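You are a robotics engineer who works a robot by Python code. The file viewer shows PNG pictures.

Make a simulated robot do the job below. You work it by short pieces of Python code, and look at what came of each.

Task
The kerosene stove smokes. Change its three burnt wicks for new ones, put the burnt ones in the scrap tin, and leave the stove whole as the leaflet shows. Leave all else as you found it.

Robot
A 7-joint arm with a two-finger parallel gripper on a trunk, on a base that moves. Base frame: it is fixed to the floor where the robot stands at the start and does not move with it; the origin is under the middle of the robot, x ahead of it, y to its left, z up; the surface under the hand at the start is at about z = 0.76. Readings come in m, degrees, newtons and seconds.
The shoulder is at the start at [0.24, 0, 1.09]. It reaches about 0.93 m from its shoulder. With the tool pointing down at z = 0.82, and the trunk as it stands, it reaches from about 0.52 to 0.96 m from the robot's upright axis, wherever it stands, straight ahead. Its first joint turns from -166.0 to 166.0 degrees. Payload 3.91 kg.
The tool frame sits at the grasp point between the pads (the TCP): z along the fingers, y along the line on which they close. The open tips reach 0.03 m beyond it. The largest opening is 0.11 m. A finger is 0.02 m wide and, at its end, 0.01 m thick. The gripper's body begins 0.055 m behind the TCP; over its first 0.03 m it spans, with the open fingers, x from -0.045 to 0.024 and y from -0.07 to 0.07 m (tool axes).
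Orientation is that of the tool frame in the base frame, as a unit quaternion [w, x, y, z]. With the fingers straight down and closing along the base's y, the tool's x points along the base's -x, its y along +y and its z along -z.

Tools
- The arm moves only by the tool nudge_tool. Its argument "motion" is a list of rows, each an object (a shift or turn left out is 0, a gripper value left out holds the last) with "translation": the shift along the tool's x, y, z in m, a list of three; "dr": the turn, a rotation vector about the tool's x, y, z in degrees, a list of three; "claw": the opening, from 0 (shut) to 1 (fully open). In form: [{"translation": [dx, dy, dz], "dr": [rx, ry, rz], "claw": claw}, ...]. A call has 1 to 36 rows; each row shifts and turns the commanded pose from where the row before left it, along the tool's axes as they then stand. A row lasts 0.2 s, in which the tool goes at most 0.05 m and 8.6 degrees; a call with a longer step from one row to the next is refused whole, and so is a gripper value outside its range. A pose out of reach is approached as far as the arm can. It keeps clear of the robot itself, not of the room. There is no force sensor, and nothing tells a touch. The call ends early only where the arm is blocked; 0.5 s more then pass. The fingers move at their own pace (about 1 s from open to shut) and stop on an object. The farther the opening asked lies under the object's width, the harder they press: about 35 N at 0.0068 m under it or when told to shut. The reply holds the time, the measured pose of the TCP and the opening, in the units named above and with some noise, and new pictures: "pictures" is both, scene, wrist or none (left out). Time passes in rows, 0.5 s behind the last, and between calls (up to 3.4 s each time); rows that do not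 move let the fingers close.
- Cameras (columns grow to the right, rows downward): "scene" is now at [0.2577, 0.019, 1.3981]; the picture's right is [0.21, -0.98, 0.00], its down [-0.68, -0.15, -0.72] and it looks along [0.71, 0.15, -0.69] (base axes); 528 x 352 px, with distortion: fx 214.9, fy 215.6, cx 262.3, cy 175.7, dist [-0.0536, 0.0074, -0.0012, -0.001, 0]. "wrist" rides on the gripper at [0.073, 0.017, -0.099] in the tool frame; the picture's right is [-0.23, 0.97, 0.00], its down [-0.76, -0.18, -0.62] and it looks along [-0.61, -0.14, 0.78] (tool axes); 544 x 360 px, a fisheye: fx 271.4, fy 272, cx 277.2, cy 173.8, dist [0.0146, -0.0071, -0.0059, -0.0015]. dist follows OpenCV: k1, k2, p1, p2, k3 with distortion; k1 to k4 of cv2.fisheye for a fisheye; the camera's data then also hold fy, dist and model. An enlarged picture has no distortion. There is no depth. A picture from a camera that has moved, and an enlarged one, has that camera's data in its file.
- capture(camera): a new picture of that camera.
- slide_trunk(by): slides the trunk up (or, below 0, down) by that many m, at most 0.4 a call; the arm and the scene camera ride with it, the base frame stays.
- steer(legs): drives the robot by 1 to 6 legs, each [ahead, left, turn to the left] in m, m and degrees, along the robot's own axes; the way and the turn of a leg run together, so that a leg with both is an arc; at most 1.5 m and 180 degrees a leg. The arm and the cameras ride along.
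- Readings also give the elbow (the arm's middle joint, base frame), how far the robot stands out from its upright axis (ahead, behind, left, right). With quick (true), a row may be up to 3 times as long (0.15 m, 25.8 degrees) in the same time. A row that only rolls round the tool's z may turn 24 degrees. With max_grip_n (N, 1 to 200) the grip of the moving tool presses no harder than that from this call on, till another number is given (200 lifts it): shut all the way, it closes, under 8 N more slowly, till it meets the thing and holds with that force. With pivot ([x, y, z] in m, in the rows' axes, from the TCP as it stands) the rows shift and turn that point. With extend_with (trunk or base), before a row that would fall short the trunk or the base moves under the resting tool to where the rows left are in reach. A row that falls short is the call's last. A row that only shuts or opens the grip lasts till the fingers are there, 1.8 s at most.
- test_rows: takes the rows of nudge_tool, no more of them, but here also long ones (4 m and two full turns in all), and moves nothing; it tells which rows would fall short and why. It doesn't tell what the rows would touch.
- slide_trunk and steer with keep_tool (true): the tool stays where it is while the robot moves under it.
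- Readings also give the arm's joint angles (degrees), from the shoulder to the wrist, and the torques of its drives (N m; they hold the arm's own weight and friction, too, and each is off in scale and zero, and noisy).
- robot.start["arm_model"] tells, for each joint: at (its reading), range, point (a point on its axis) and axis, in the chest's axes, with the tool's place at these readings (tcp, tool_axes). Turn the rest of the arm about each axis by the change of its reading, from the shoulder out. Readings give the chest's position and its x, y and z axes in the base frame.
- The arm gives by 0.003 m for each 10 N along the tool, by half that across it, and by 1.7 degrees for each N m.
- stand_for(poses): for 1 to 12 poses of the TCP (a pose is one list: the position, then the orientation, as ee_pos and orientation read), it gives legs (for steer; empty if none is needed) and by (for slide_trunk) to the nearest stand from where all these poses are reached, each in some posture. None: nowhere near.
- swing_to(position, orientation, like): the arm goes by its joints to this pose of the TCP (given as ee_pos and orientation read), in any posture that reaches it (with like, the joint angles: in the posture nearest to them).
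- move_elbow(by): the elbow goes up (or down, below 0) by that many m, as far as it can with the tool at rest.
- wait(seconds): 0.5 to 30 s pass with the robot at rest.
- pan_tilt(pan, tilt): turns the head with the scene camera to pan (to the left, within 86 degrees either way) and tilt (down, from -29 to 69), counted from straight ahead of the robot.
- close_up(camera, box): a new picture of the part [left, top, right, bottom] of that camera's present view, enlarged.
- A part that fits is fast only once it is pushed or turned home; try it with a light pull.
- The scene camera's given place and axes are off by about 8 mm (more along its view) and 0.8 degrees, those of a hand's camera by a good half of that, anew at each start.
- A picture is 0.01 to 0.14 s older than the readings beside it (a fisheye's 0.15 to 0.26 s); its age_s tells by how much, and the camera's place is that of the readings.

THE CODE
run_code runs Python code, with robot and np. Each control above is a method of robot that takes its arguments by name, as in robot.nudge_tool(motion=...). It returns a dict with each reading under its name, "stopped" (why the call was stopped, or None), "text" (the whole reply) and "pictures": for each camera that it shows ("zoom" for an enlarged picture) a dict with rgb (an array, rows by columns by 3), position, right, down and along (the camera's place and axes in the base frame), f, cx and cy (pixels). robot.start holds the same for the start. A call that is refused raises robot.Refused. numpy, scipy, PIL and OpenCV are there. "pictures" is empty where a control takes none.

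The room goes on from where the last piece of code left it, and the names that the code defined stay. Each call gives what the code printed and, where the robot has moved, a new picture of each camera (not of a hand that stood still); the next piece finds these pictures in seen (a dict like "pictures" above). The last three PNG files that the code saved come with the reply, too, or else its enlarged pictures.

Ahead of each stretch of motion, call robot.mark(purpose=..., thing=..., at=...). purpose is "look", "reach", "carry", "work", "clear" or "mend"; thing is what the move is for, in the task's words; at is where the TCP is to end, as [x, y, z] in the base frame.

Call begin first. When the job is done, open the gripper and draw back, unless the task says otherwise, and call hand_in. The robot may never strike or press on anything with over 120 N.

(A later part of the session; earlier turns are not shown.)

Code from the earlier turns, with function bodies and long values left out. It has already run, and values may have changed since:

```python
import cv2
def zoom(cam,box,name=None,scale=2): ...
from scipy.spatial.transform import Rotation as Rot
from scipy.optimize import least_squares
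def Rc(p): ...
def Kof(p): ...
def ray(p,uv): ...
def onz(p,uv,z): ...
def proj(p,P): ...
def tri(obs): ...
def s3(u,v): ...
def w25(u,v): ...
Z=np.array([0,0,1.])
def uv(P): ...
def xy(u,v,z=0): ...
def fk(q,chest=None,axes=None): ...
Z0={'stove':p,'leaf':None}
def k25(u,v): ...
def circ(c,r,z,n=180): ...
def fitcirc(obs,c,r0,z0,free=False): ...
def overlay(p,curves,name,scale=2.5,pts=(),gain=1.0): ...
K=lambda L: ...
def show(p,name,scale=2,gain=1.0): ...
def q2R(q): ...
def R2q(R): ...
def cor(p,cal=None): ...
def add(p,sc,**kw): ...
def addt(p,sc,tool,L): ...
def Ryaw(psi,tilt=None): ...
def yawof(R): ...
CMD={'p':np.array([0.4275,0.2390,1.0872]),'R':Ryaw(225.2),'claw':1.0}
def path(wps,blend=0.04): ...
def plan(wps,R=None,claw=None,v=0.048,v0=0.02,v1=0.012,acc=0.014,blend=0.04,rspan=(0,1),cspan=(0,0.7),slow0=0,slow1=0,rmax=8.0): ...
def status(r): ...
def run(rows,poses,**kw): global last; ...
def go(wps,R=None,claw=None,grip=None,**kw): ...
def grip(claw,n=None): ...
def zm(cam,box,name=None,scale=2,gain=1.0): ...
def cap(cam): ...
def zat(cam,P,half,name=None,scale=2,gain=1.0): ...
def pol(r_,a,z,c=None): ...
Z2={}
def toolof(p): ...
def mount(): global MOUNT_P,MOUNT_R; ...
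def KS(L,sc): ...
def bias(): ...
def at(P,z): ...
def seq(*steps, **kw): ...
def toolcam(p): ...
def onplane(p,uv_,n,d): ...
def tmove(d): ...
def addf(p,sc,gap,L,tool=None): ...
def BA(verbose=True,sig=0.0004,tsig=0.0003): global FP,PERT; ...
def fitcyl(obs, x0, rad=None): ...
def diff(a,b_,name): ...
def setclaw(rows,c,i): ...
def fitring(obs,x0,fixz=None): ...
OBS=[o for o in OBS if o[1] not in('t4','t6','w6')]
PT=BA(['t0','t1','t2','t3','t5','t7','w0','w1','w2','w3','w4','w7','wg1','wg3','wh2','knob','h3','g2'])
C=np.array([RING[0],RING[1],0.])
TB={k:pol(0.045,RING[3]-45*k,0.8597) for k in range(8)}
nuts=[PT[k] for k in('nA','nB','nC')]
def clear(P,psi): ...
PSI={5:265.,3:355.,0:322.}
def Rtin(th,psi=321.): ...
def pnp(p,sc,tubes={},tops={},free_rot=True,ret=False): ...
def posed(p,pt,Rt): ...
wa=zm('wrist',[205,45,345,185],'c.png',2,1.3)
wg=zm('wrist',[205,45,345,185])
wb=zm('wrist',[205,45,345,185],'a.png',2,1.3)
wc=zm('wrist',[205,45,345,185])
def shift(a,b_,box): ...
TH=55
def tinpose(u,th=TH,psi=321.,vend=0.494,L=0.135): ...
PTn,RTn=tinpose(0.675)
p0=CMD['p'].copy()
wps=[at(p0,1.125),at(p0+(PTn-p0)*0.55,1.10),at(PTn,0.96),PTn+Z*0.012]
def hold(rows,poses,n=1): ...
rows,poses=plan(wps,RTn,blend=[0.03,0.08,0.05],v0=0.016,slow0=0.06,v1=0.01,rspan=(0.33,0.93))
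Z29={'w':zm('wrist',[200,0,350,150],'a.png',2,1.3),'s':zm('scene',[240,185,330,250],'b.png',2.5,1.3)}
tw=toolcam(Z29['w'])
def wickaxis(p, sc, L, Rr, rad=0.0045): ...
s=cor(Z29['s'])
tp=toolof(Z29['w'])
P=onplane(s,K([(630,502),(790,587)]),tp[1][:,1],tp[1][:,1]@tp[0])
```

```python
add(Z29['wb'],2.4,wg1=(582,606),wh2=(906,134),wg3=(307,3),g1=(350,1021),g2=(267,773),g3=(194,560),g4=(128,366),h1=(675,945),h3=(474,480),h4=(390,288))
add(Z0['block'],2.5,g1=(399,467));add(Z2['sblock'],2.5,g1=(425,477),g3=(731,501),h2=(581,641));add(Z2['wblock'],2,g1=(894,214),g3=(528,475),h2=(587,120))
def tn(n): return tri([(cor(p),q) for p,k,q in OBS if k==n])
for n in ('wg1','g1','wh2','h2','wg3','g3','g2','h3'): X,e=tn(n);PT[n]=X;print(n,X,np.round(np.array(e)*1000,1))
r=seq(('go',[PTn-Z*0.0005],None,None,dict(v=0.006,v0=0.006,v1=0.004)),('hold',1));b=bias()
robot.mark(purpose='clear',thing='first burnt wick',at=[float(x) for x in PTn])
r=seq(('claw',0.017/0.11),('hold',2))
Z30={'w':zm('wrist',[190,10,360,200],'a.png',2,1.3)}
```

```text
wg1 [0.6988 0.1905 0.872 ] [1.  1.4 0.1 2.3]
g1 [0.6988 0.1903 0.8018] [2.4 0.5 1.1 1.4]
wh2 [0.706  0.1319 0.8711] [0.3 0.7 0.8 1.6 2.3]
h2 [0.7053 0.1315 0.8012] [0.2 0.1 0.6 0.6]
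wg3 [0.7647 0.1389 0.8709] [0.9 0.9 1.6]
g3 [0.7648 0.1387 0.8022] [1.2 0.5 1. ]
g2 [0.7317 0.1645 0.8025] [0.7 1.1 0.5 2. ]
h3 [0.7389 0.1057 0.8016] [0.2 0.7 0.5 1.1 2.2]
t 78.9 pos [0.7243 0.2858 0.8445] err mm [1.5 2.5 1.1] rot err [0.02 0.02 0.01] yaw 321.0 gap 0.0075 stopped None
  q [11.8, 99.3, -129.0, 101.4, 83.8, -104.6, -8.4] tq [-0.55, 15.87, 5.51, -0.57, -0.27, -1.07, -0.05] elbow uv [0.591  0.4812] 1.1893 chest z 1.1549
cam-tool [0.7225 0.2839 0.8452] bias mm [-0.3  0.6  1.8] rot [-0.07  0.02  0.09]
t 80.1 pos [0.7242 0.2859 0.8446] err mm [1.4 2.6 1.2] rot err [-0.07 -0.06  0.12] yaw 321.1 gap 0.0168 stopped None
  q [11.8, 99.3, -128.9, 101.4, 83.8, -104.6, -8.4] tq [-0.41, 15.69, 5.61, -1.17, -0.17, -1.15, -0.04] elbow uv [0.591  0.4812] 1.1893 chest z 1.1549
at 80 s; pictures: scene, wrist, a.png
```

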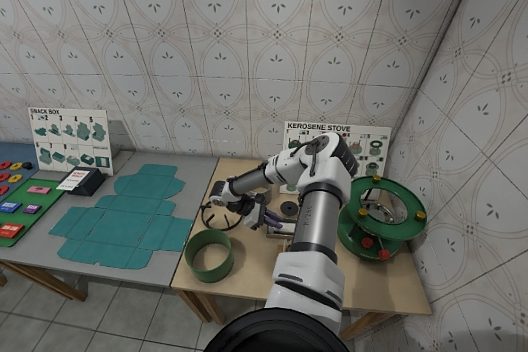

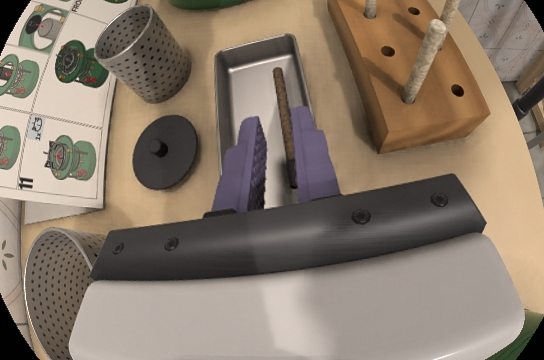

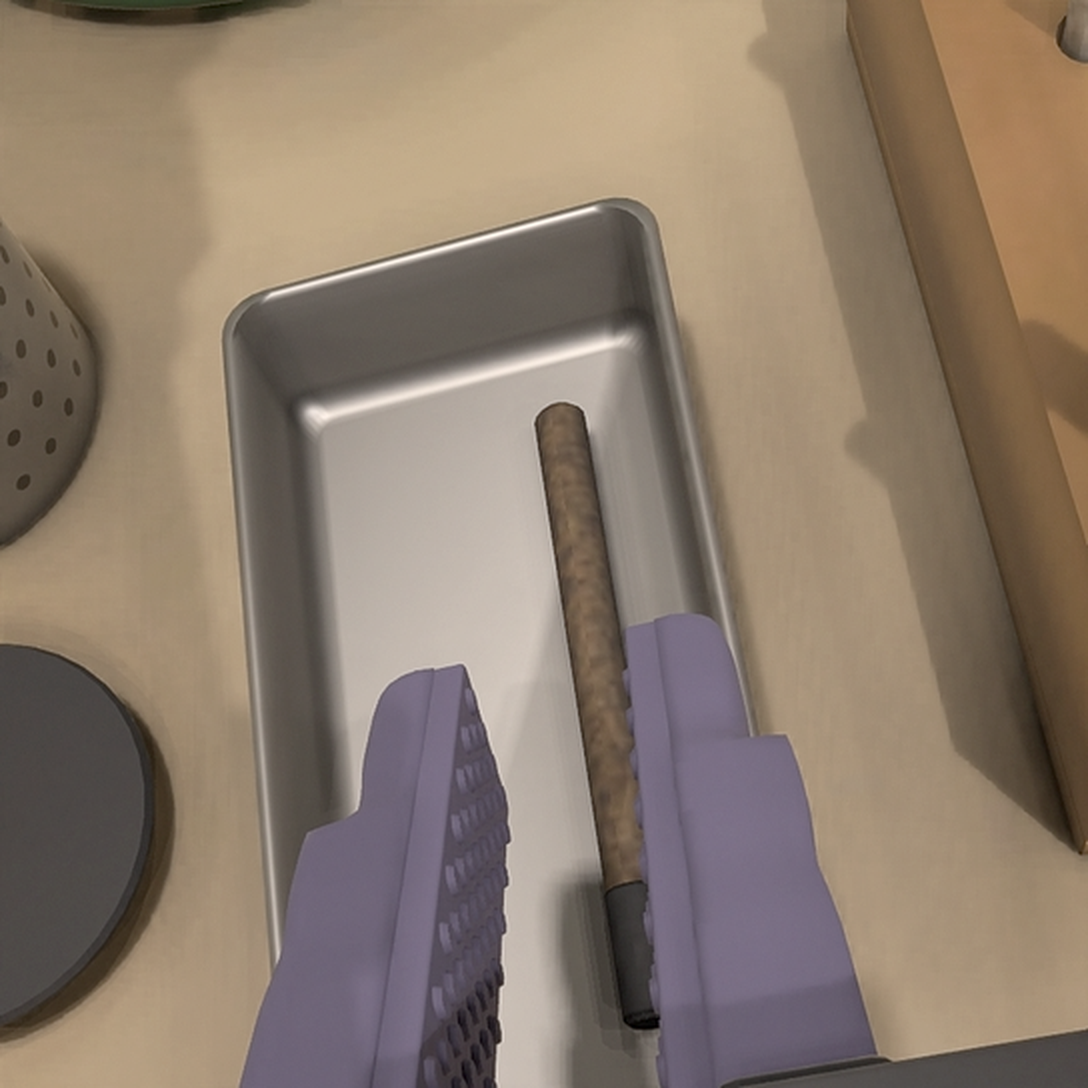

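```python
NW={'g1':np.array([0.6987,0.1904,0.8715]),'h2':np.array([0.7057,0.1318,0.8712]),'g3':np.array([0.7649,0.1388,0.871])}
def lowest(p,R):
    pts=np.array([[sx,sy,sz] for sx in(-.01,.01) for sy in(-.022,.022) for sz in(.0335,)]+[[sx,sy,sz] for sx in(-.045,.024) for sy in(-.07,.07) for sz in(-.052,-.085)]+[[.095,.017,-.08]])
    return p+pts@R.T
def to_new(name,psi,test=False):
    p0=CMD['p'].copy();H=at(NW[name],0.917)
    rows,poses=plan([at(p0,0.945),at(H,0.95),H],Ryaw(psi),blend=[0.045,0.025],v0=0.018,v1=0.006,rspan=(0.05,0.85))
    if test:
        print(len(rows),robot.test_rows(motion=rows)['text'])
        for p,R in poses: q=lowest(p,R);m=uv(q)[:,0]<0.61;print(np.round(np.r_[uv(p),p[2],q[:,2].min(),q[m,2].min() if m.any() else 9],3))
        return
    robot.mark(purpose='reach',thing='new wick',at=[float(x) for x in at(H,0.897)])
    return run(*hold(rows,poses))
to_new('g1',265,True)
r=to_new('g1',265);b=bias()
Z31={'w':zm('wrist',[205,15,345,165],'a.png',2.4,1.2),'s':zat('scene',NW['g1']-Z*0.015,28,'b.png',2.5,1.2)}
```

```text
12 every row is in reach
[0.675 0.383 0.862 0.833 0.857]
[0.675 0.383 0.879 0.848 0.928]
[0.675 0.383 0.896 0.862 0.944]
[0.674 0.384 0.913 0.877 0.961]
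[0.669 0.386 0.928 0.892 0.976]
[0.658 0.391 0.94  0.903 0.989]
[0.644 0.398 0.946 0.909 0.995]
[0.629 0.404 0.948 0.911 0.915]
[0.614 0.411 0.949 0.913 0.913]
[0.599 0.418 0.947 0.913 0.913]
[0.588 0.423 0.929 0.896 0.896]
[0.588 0.423 0.917 0.884 0.884]
t 83.0 pos [0.698  0.1933 0.9189] err mm [-0.7  2.9  1.9] rot err [ 0.17  0.15 -0.11] yaw 264.9 gap 0.0168 stopped None
  q [62.1, 104.3, -102.1, 133.2, 92.6, -71.4, 29.4] tq [-0.49, 11.75, 6.67, -0.4, 0.01, -0.28, -0.11] elbow uv [0.4042 0.7102] 1.2348 chest z 1.1541
cam-tool [0.6967 0.1931 0.9181] bias mm [-2.   2.7  1.1] rot [ 0.14  0.06 -0.04]
at 83 s; pictures: scene, wrist, a.png, b.png
```

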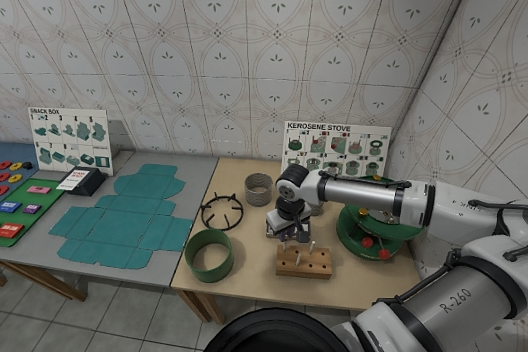

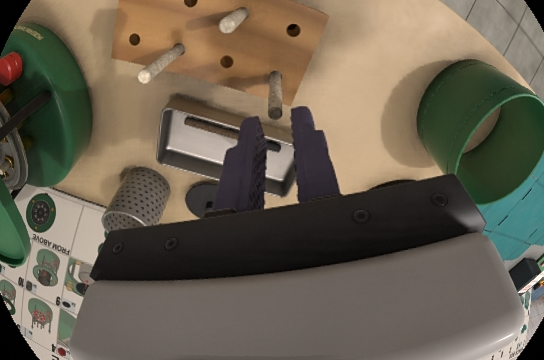

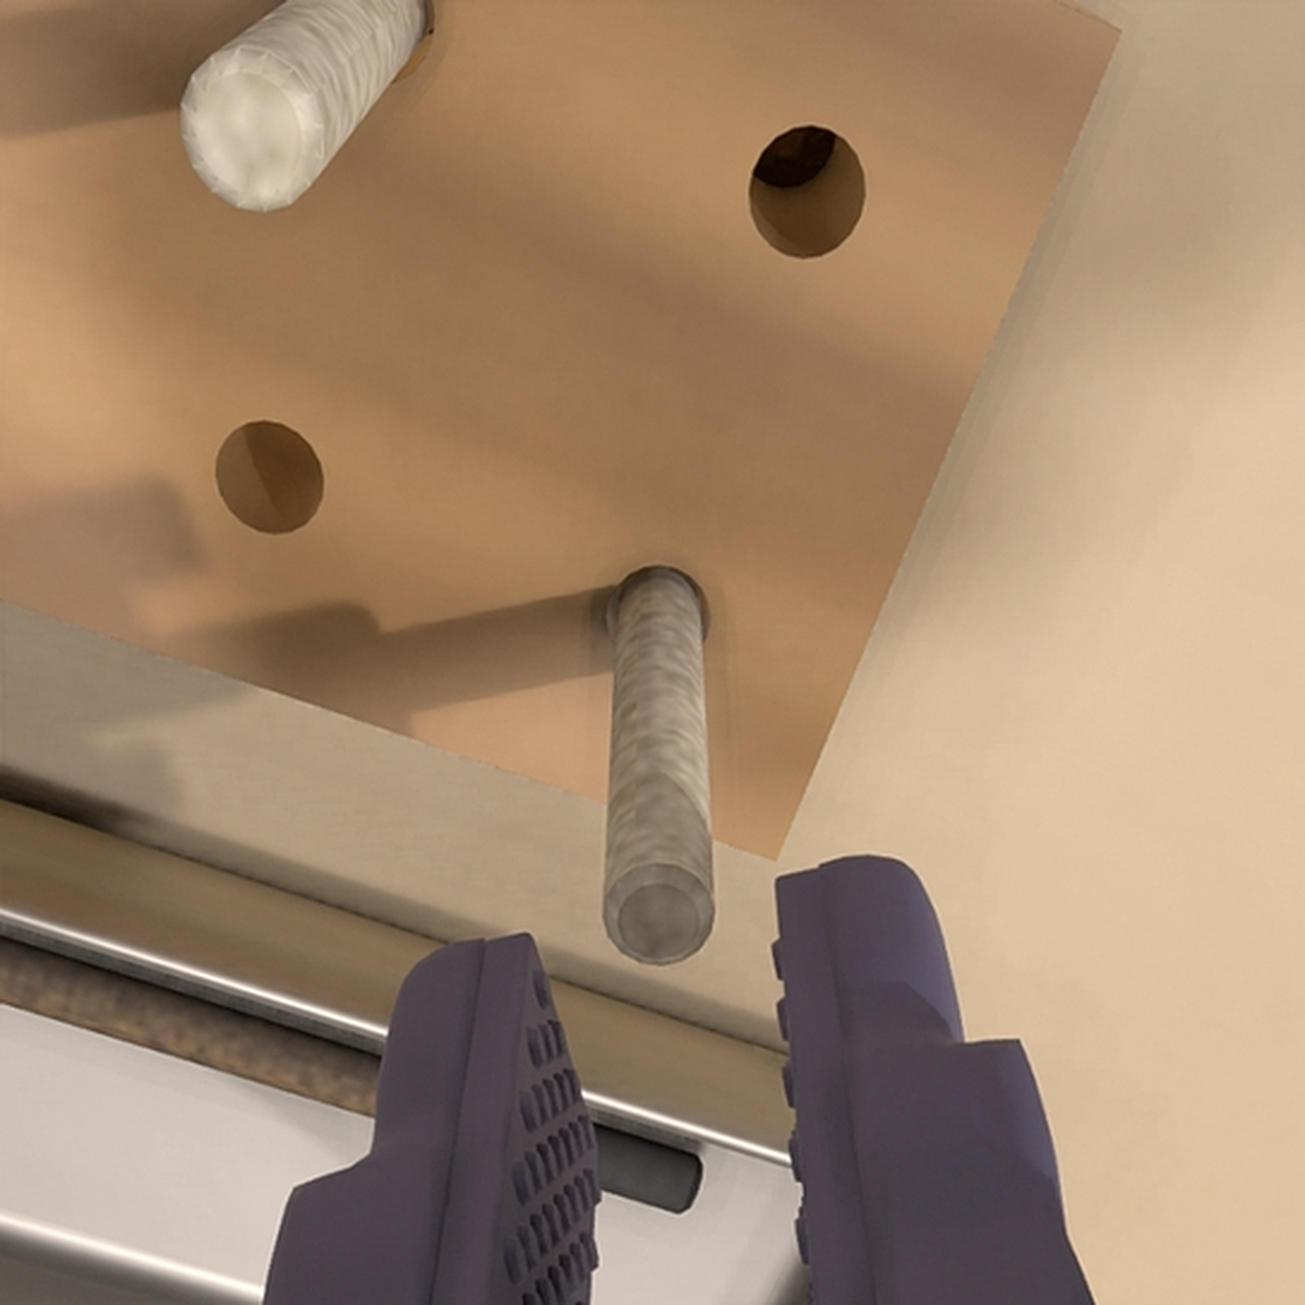

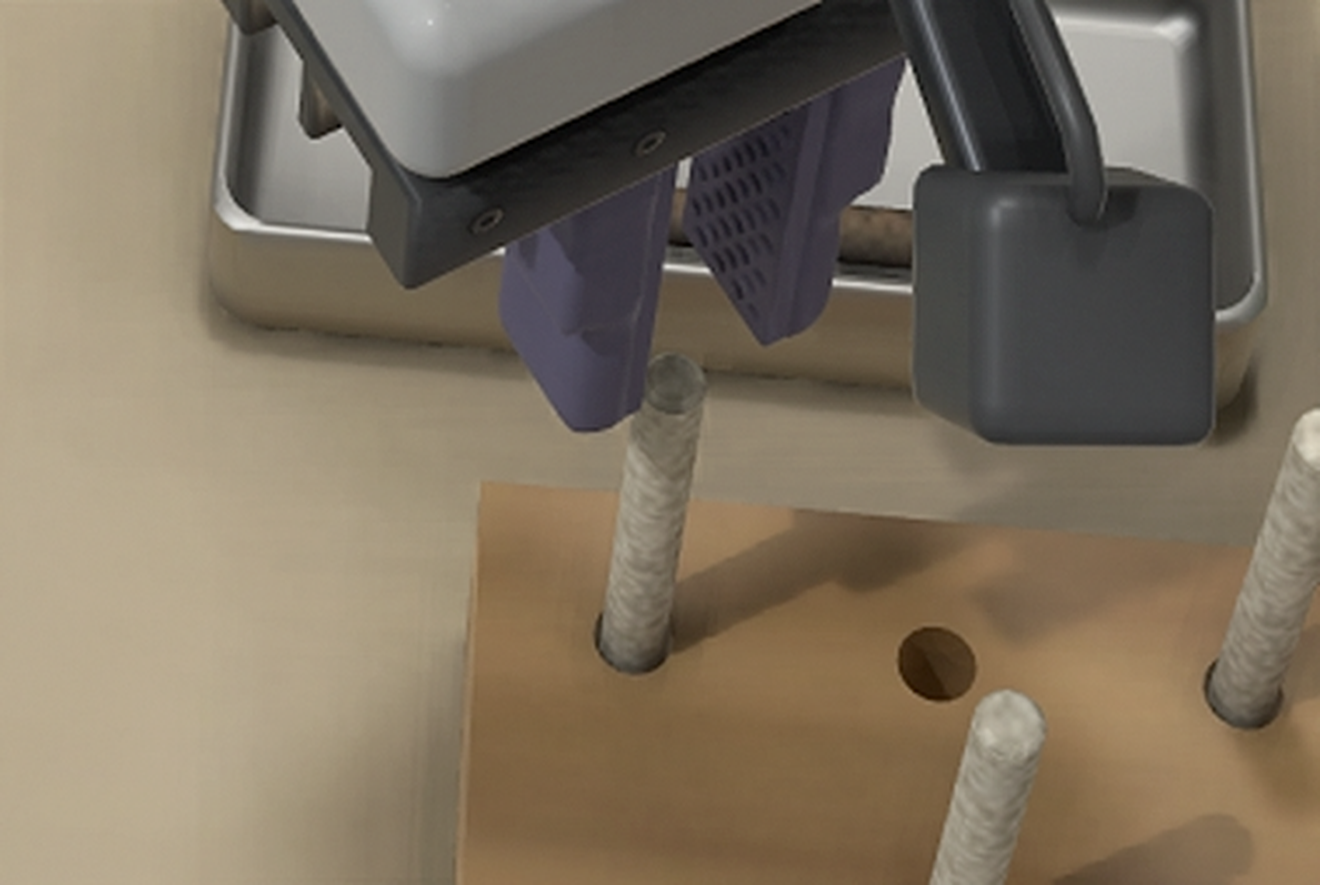

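```python
BL={'g1':np.array([0.6987,0.1904,0.8014]),'g2':np.array([0.7318,0.1646,0.8014]),'g3':np.array([0.7649,0.1388,0.8014]),'g4':np.array([0.798,0.113,0.8014]),
    'h1':np.array([0.6727,0.1574,0.8014]),'h2':np.array([0.7058,0.1316,0.8014]),'h3':np.array([0.7389,0.1058,0.8014]),'h4':np.array([0.772,0.080,0.8014])}
for k in ('g1','g3','h2'): BL['w'+k]=at(BL[k],0.8713)
def pnp2(p,sc,D):
    tw=toolcam(p);P=np.array([BL[k] for k in D]);d=ray(tw,KS(list(D.values()),sc));p0_,R0_=toolof(p)
    def res(x):
        R=Rot.from_rotvec(x[3:]).as_matrix()@R0_;L=(P-x[:3])@R-tw['position']
        return np.r_[np.cross(L,d).ravel()*1000/0.15,np.degrees(x[3:])/0.15]
    s=least_squares(res,np.r_[p0_,0,0,0],x_scale=0.001);R=Rot.from_rotvec(s.x[3:]).as_matrix()@R0_
    print('pnp tool',s.x[:3],'-cmd',np.round((s.x[:3]-CMD['p'])*1000,2),'-camtool',np.round((s.x[:3]-p0_)*1000,2),'drot',np.degrees(s.x[3:]).round(2),'res',np.round(np.linalg.norm(s.fun[:-3].reshape(-1,3),axis=1)*0.15,2))
    return s.x[:3],R
pt,Rt=pnp2(Z31['w'],2.4,dict(wg1=(659,922),g1=(657,614),h1=(807,191),g2=(270,477),wh2=(246,137)))
wt_=Rt.T@(BL['wg1']-pt);print(wt_*1000,Rt.T@(BL['g1']-pt)*1000)
tw=toolcam(Z31['w']);print('direct',onz(tw,KS([(659,922),(603,915),(715,915)],2.4),wt_[2])*1000)
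X,e=tri([(cor(Z31['w']),KS([(659,922)],2.4)[0]),(cor(Z31['s']),k25(677,381))]);tp=toolof(Z31['w']);print('tri',tp[1].T@(X-tp[0])*1000,e)
X,e=tri([(cor(Z31['w']),KS([(530,933)],2.4)[0]),(cor(Z31['s']),k25(766,345))]);print('tip',tp[1].T@(X-tp[0])*1000,e)
```

```text
pnp tool [0.6977 0.1928 0.9169] -cmd [-1.04  2.44 -0.15] -camtool [ 0.97 -0.24 -1.25] drot [ 0.3  -0.09 -0.11] res [0.28 0.28 0.12 0.21 0.15]
[ 2.6913 -1.259  45.531 ] [  3.2293  -1.2669 115.4289]
direct [[ 2.4081 -1.1594 45.531 ]
 [ 4.0178 -5.3331 45.531 ]
 [ 1.9716  3.297  45.531 ]]
tri [ 5.2694 -0.4686 40.5117] [0.00042036074549548364, 0.00042036074549550007]
tip [12.5275 -7.9146 26.9785] [2.3310686216466112e-05, 2.3310686216434718e-05]
at 83 s; pictures: none, as the robot has not moved
```

```python
r=seq(('go',[tmove([0.0024,-0.0013,0.008]),tmove([0.0024,-0.0013,0.0203])],None,None,dict(v=0.008,v0=0.007,v1=0.004,blend=0.004)),('hold',1));b=bias()
wa=zm('wrist',[205,15,345,165])
r=grip(0.0,25);b=bias()
wg=zm('wrist',[205,15,345,165],'a.png',2.4,1.3);diff(wa,wg,'b.png')
```

```text
t 84.0 pos [0.6992 0.1887 0.8963] err mm [-0.6  0.8 -0.4] rot err [0.01 0.16 0.06] yaw 265.1 gap 0.0168 stopped None
  q [61.9, 102.4, -105.3, 133.1, 89.0, -70.3, 29.9] tq [-0.42, 11.38, 6.55, 0.2, -0.08, -0.1, -0.01] elbow uv [0.4052 0.7138] 1.2234 chest z 1.1541
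cam-tool [0.6983 0.1892 0.897 ] bias mm [-1.5  1.3  0.3] rot [0.02 0.12 0.03]
t 85.3 pos [0.699  0.1887 0.8964] err mm [-0.8  0.8 -0.3] rot err [0.01 0.16 0.06] yaw 265.1 gap 0.0081 stopped None
  q [61.9, 102.4, -105.3, 133.1, 89.0, -70.3, 29.9] tq [-0.41, 11.47, 6.59, -0.13, 0.0, -0.23, -0.06] elbow uv [0.4052 0.7138] 1.2234 chest z 1.1541
cam-tool [0.6982 0.1892 0.897 ] bias mm [-1.6  1.3  0.3] rot [0.02 0.11 0.04]
at 85 s; pictures: scene, wrist, a.png, b.png
```

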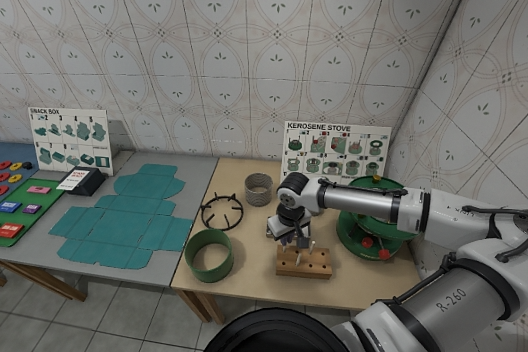

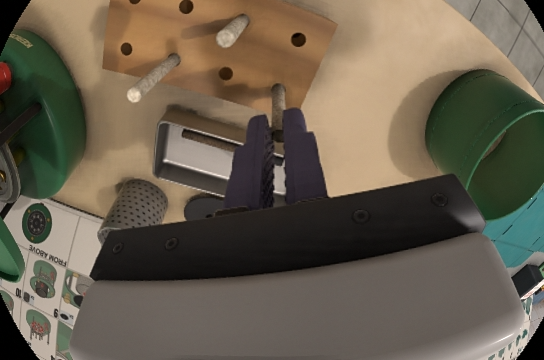

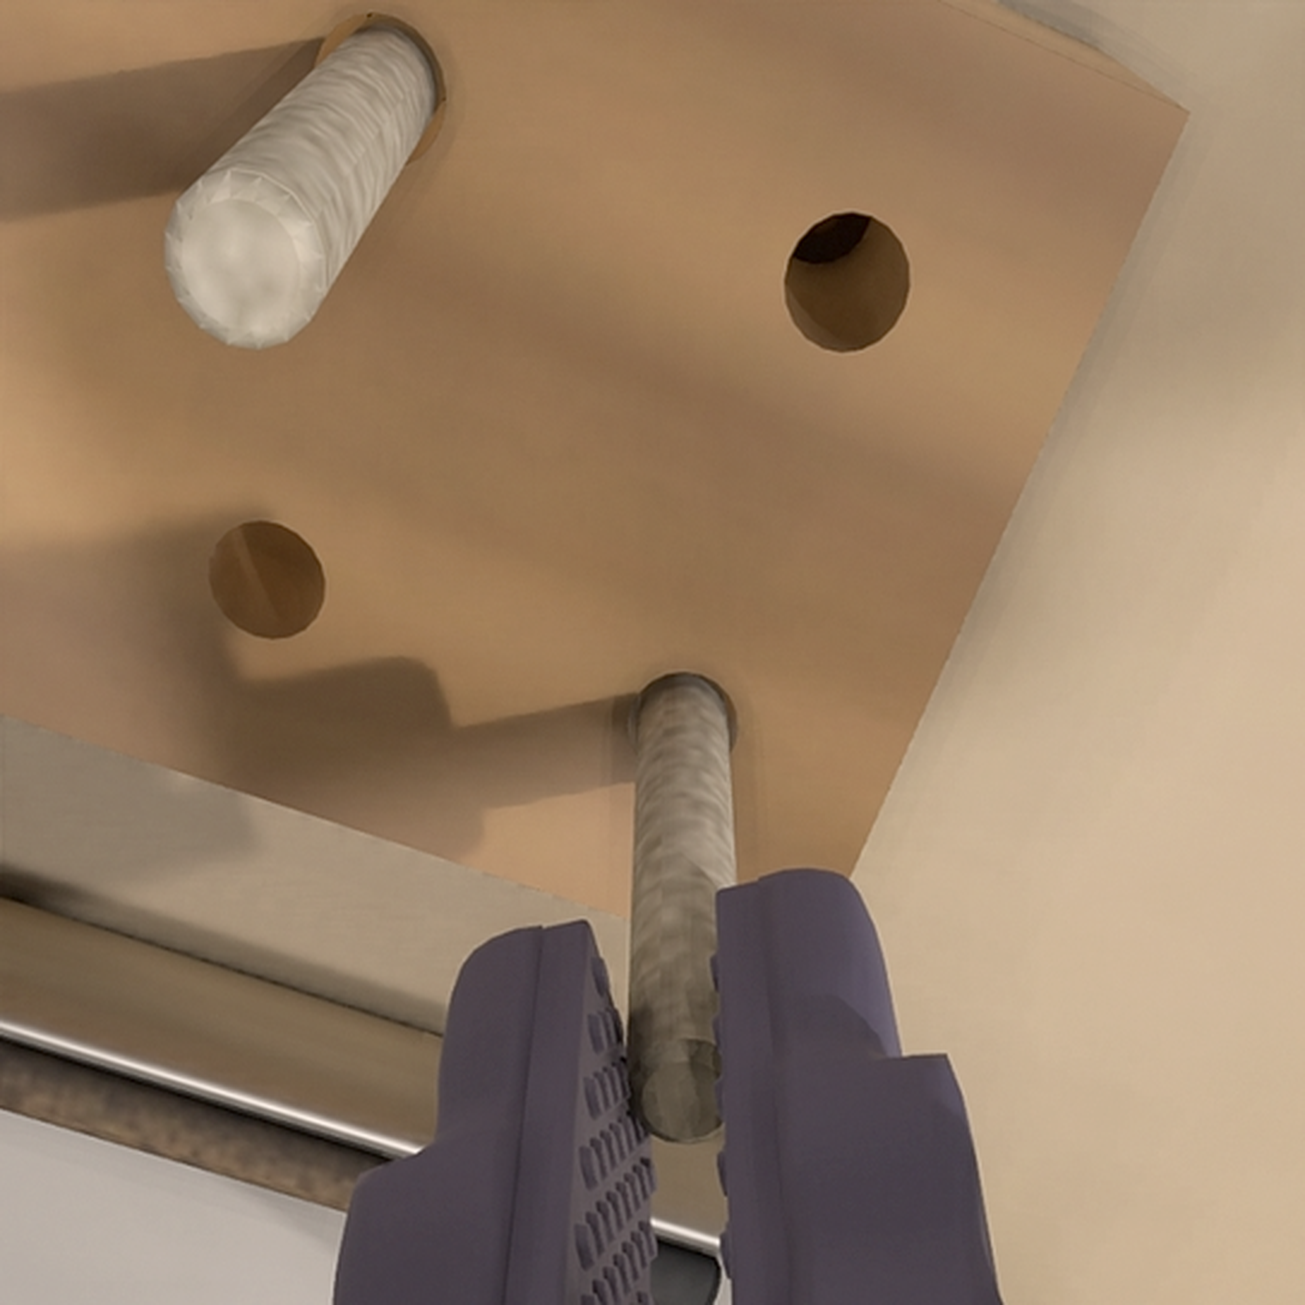

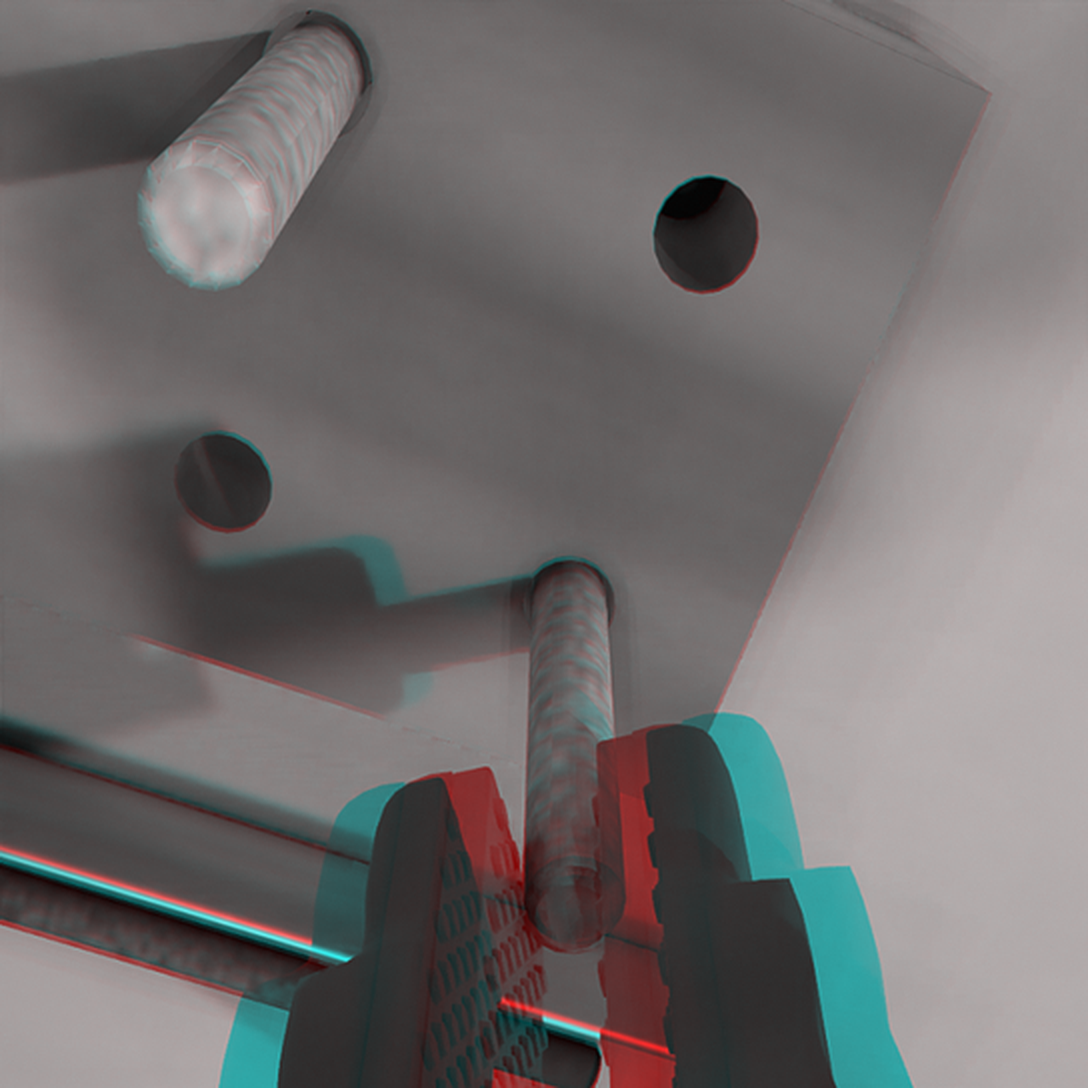

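```python
pt,Rt=pnp2(wg,2.4,dict(wg1=(686,1100),g1=(683,723),h1=(847,282),g2=(267,579),wh2=(240,267)))
top_=Rt.T@(BL['wg1']-pt);end_=Rt.T@(BL['wg1']-Z*0.110-pt);print('in hand',top_*1000,end_*1000)
INH={5:dict(top=top_,end=end_,w=wg)}
def to_tube(k,test=False):
    p0=CMD['p'].copy();R=Ryaw(PSI[k]);e=INH[k]['end'];H=at(TB[k],0.8597+0.011)-R@e
    q=p0+(H-p0)*0.42
    rows,poses=plan([at(p0,0.975),at(p0+(H-p0)*0.06,1.04),at(q,1.118),at(H,1.122),H],R,blend=[0.02,0.04,0.06,0.04],v0=0.016,slow0=0.04,v1=0.006,rspan=(0.2,0.75))
    rows,poses=hold(rows,poses)
    if test:
        print(len(rows),robot.test_rows(motion=rows)['text'])
        for p,R_ in poses: E=p+R_@e;print(np.round(np.r_[uv(p),p[2],E[2],np.hypot(*(E-C)[:2]),min(np.hypot(*(E-n)[:2]) for n in nuts)],3))
        return
    robot.mark(purpose='carry',thing='new wick',at=[float(x) for x in at(H,0.901)])
    return run(rows,poses)
to_tube(5,True)
```

```text
pnp tool [0.6986 0.1889 0.8958] -cmd [-1.15  1.03 -0.85] -camtool [ 0.43 -0.29 -1.19] drot [ 0.28 -0.25 -0.02] res [0.31 0.27 0.16 0.2  0.04]
in hand [-1.3406  0.107  24.5558] [ -0.7471   0.321  134.554 ]
18 every row is in reach
[0.586 0.426 0.912 0.778 0.327 0.229]
[0.586 0.426 0.928 0.793 0.327 0.229]
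[0.586 0.426 0.945 0.81  0.327 0.229]
[0.587 0.427 0.973 0.839 0.325 0.227]
[0.592 0.438 1.013 0.879 0.314 0.215]
[0.602 0.464 1.05  0.915 0.285 0.187]
[0.618 0.501 1.074 0.94  0.245 0.148]
[0.633 0.538 1.097 0.963 0.205 0.107]
[0.65  0.579 1.113 0.978 0.161 0.064]
[0.668 0.622 1.119 0.984 0.114 0.024]
[0.686 0.665 1.12  0.985 0.068 0.036]
[0.704 0.708 1.121 0.986 0.021 0.08 ]
[0.722 0.751 1.118 0.983 0.026 0.087]
[0.73  0.769 1.079 0.944 0.045 0.081]
[0.73  0.769 1.041 0.907 0.045 0.081]
[0.73  0.769 1.017 0.882 0.045 0.081]
[0.73  0.769 1.005 0.871 0.045 0.081]
[0.73  0.769 1.005 0.871 0.045 0.081]
at 85 s; pictures: scene, wrist
```

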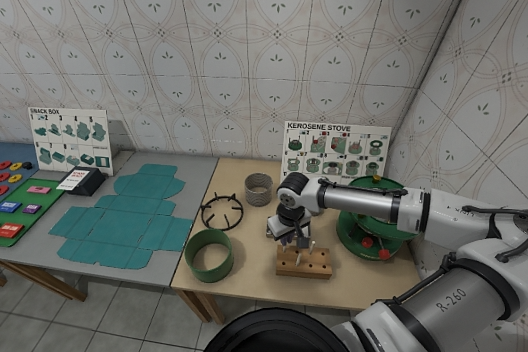

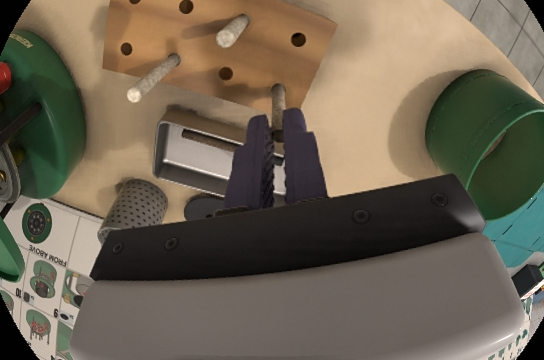

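```python
r=to_tube(5);b=bias()
Z32={'w':zm('wrist',[240,15,370,145],'a.png',2.4,1.3),'s':zat('scene',TB[5]+Z*0.02,22,'b.png',2.5,1.4),'wz':zm('wrist',[248,35,308,95],'c.png',2,1.3)}
```

```text
t 89.1 pos [1.0563 0.0836 1.0046] err mm [-0.3  0.4 -0.7] rot err [0.01 0.16 0.06] yaw 265.1 gap 0.008 stopped None
  q [68.7, 97.6, -91.7, 74.6, 97.9, -90.4, -33.9] tq [-0.34, 18.07, 7.83, -0.46, -0.1, -0.1, -0.01] elbow uv [0.3703 0.7351] 1.1996 chest z 1.1558
cam-tool [1.0557 0.083  1.0054] bias mm [-0.9 -0.1  0.2] rot [ 0.05  0.22 -0.07]
at 89 s; pictures: scene, wrist, a.png, b.png, c.png
```

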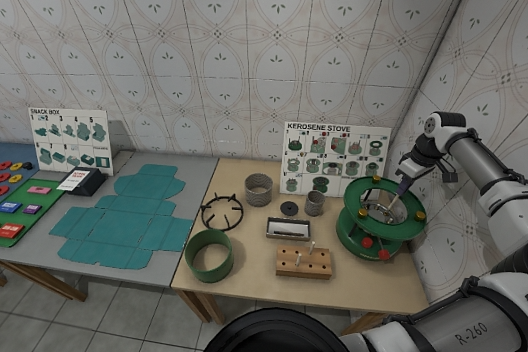

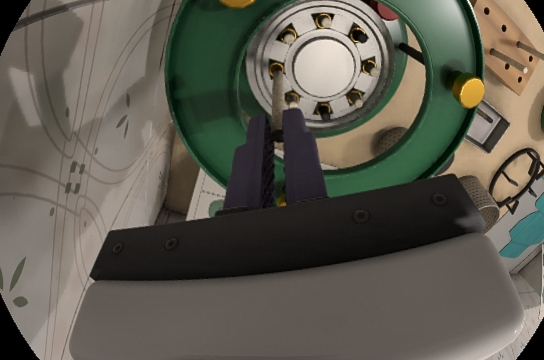

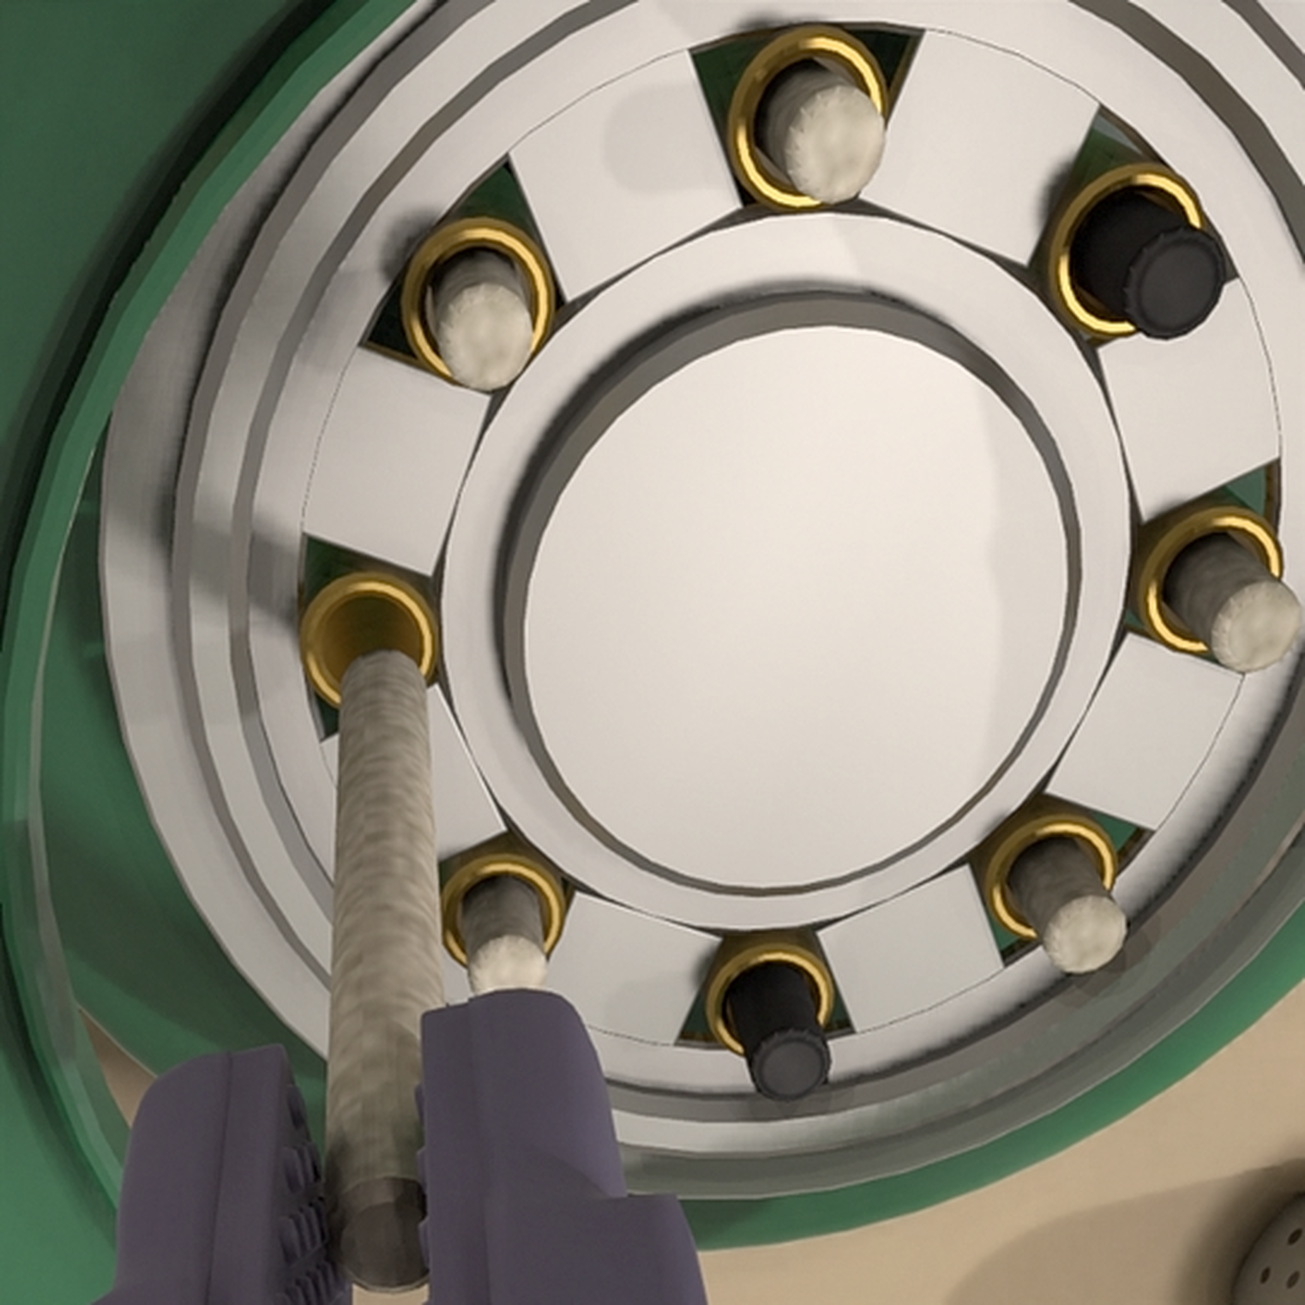

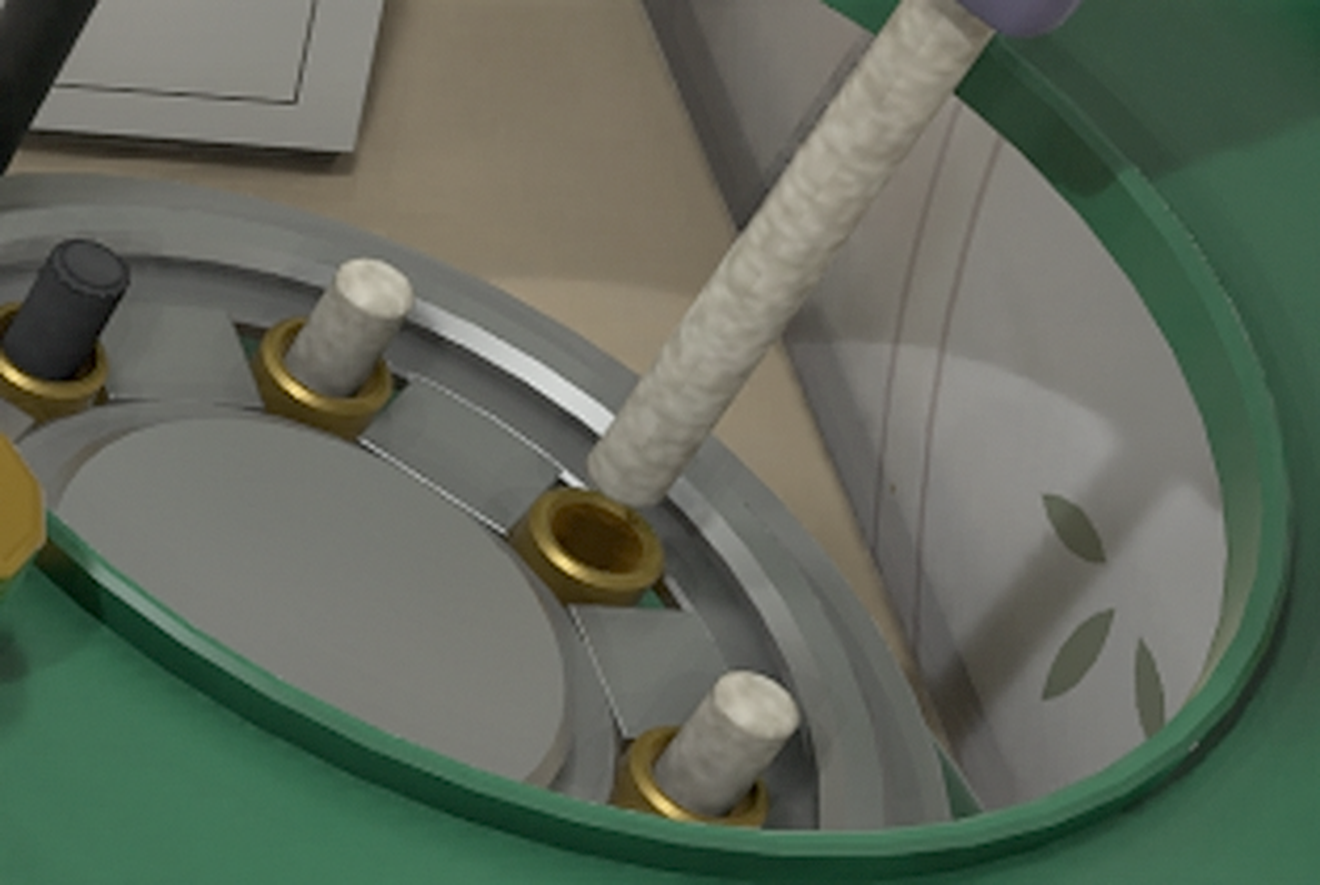

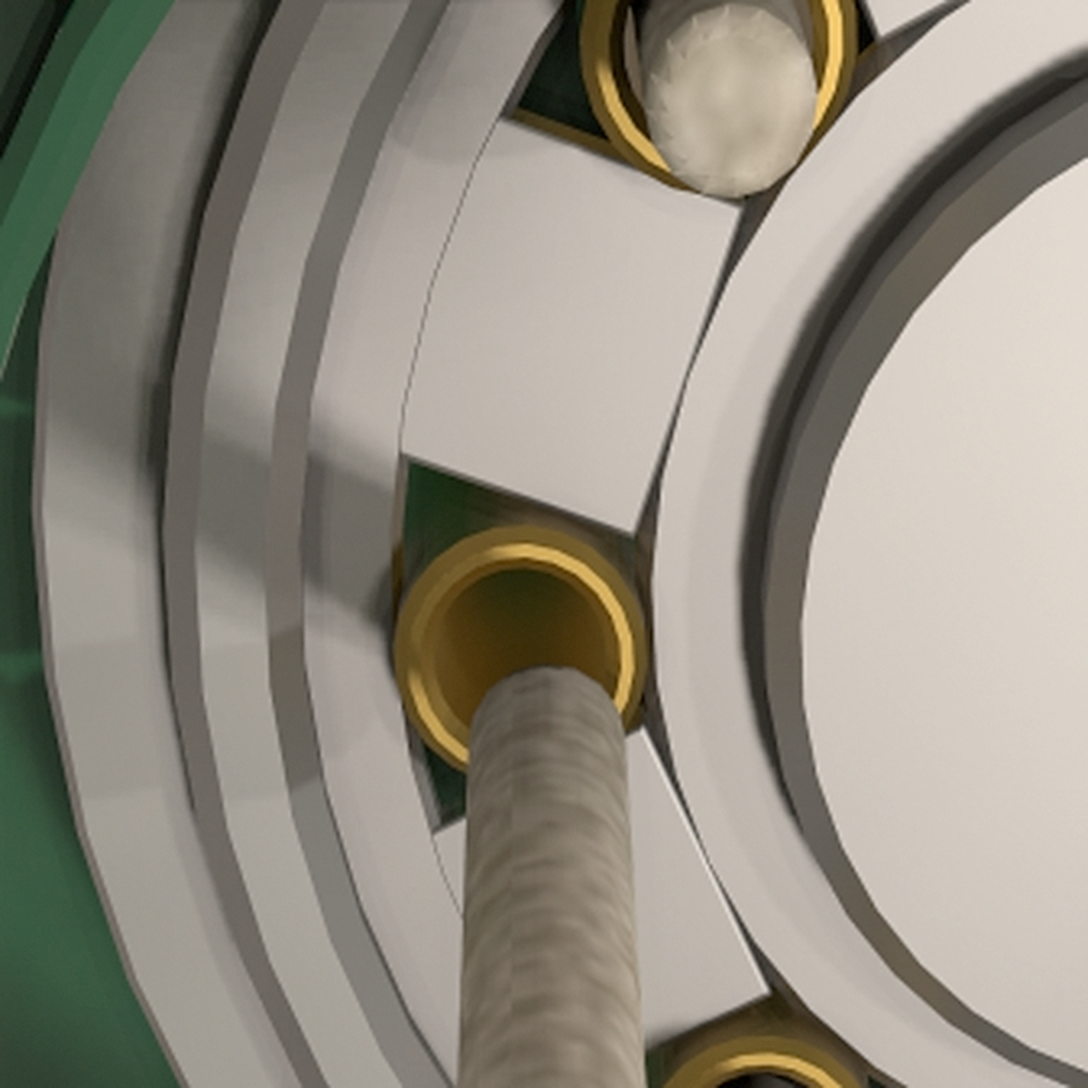

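```python
def enddiff(wz,s,tw_,ts_,ew,es,scw=2):
    w_,s_=cor(wz),cor(s)
    Tt,e1=tri([(w_,KS([tw_],scw)[0]),(s_,k25(*ts_))]);E,e2=tri([(w_,KS([ew],scw)[0]),(s_,k25(*es))])
    d=CMD['R'].T@(Tt-E);print('tube',Tt,'end',E,np.round(np.array(e1+e2)*1000,2),'tube-end in tool mm',d*1000);return d
d=enddiff(Z32['wz'],Z32['s'],(521,657),(597,537),(547,747),(628,473))
tb={5:(370,641),6:(479,300),7:(808,118),0:(1128,249),1:(1213,579),2:(1052,878),3:(771,996),4:(504,910)}
pt,Rt=pnp(Z32['w'],2.4,tb,{6:(485,338),7:(834,144),0:(1177,285),1:(1256,627),2:(1086,936),3:(791,1068)})
tube_=Rt.T@(TB[5]-pt);print('tube in tool',tube_*1000)
tw=toolcam(Z32['wz']);print('tube direct',onz(tw,KS([(521,657)],2),tube_[2])*1000,'end direct',onz(tw,KS([(547,747)],2),INH[5]['end'][2]-0.001)*1000)
print('stove up in tool',Rt.T@Z)
```

```text
tube [1.0561 0.0833 0.8601] end [1.0551 0.0846 0.8728] [0.28 0.28 0.02 0.02] tube-end in tool mm [ 1.1389 -1.1339 12.7333]
pnp tool [1.055  0.0829 1.0077] -cmd [-1.57 -0.26  2.48] -camtool [-0.66 -0.12  2.31] drot [ 0.2  -0.28  0.05] res [0.14 0.2  0.16 0.2  0.14 0.16 0.53 0.53 0.18 0.2  0.38 0.23 0.26 0.75]
tube in tool [ -0.4728  -1.0993 148.0411]
tube direct [[ -0.7658  -1.1618 148.0411]] end direct [[ -1.6829   0.1422 133.554 ]]
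stove up in tool [-0.0046 -0.0008 -1.    ]
at 89 s; pictures: none, as the robot has not moved
```

```python
robot.mark(purpose='work',thing='new wick',at=[float(x) for x in at(CMD['p'],0.900)])
r=seq(('go',[tmove([0.0010,-0.0012,0.004]),tmove([0.0010,-0.0012,0.025])],None,None,dict(v=0.006,v0=0.004,v1=0.005,blend=0.002)),('hold',1));b=bias()
Z33={'s':zat('scene',TB[5]+Z*0.02,22,'b.png',2.5,1.4),'wz':zm('wrist',[235,45,325,150],'c.png',2,1.3)}
```

```text
t 90.6 pos [1.0574 0.0822 0.9802] err mm [-0.3  0.1 -0.1] rot err [0.01 0.16 0.06] yaw 265.1 gap 0.008 stopped None
  q [68.7, 95.5, -92.6, 74.8, 96.1, -89.0, -33.9] tq [-0.02, 17.28, 7.94, -0.4, -0.11, -0.1, -0.05] elbow uv [0.3698 0.7371] 1.1876 chest z 1.1558
cam-tool [1.0564 0.0843 0.9806] bias mm [-1.3  2.2  0.3] rot [0.01 0.19 0.04]
at 91 s; pictures: scene, wrist, b.png, c.png
```

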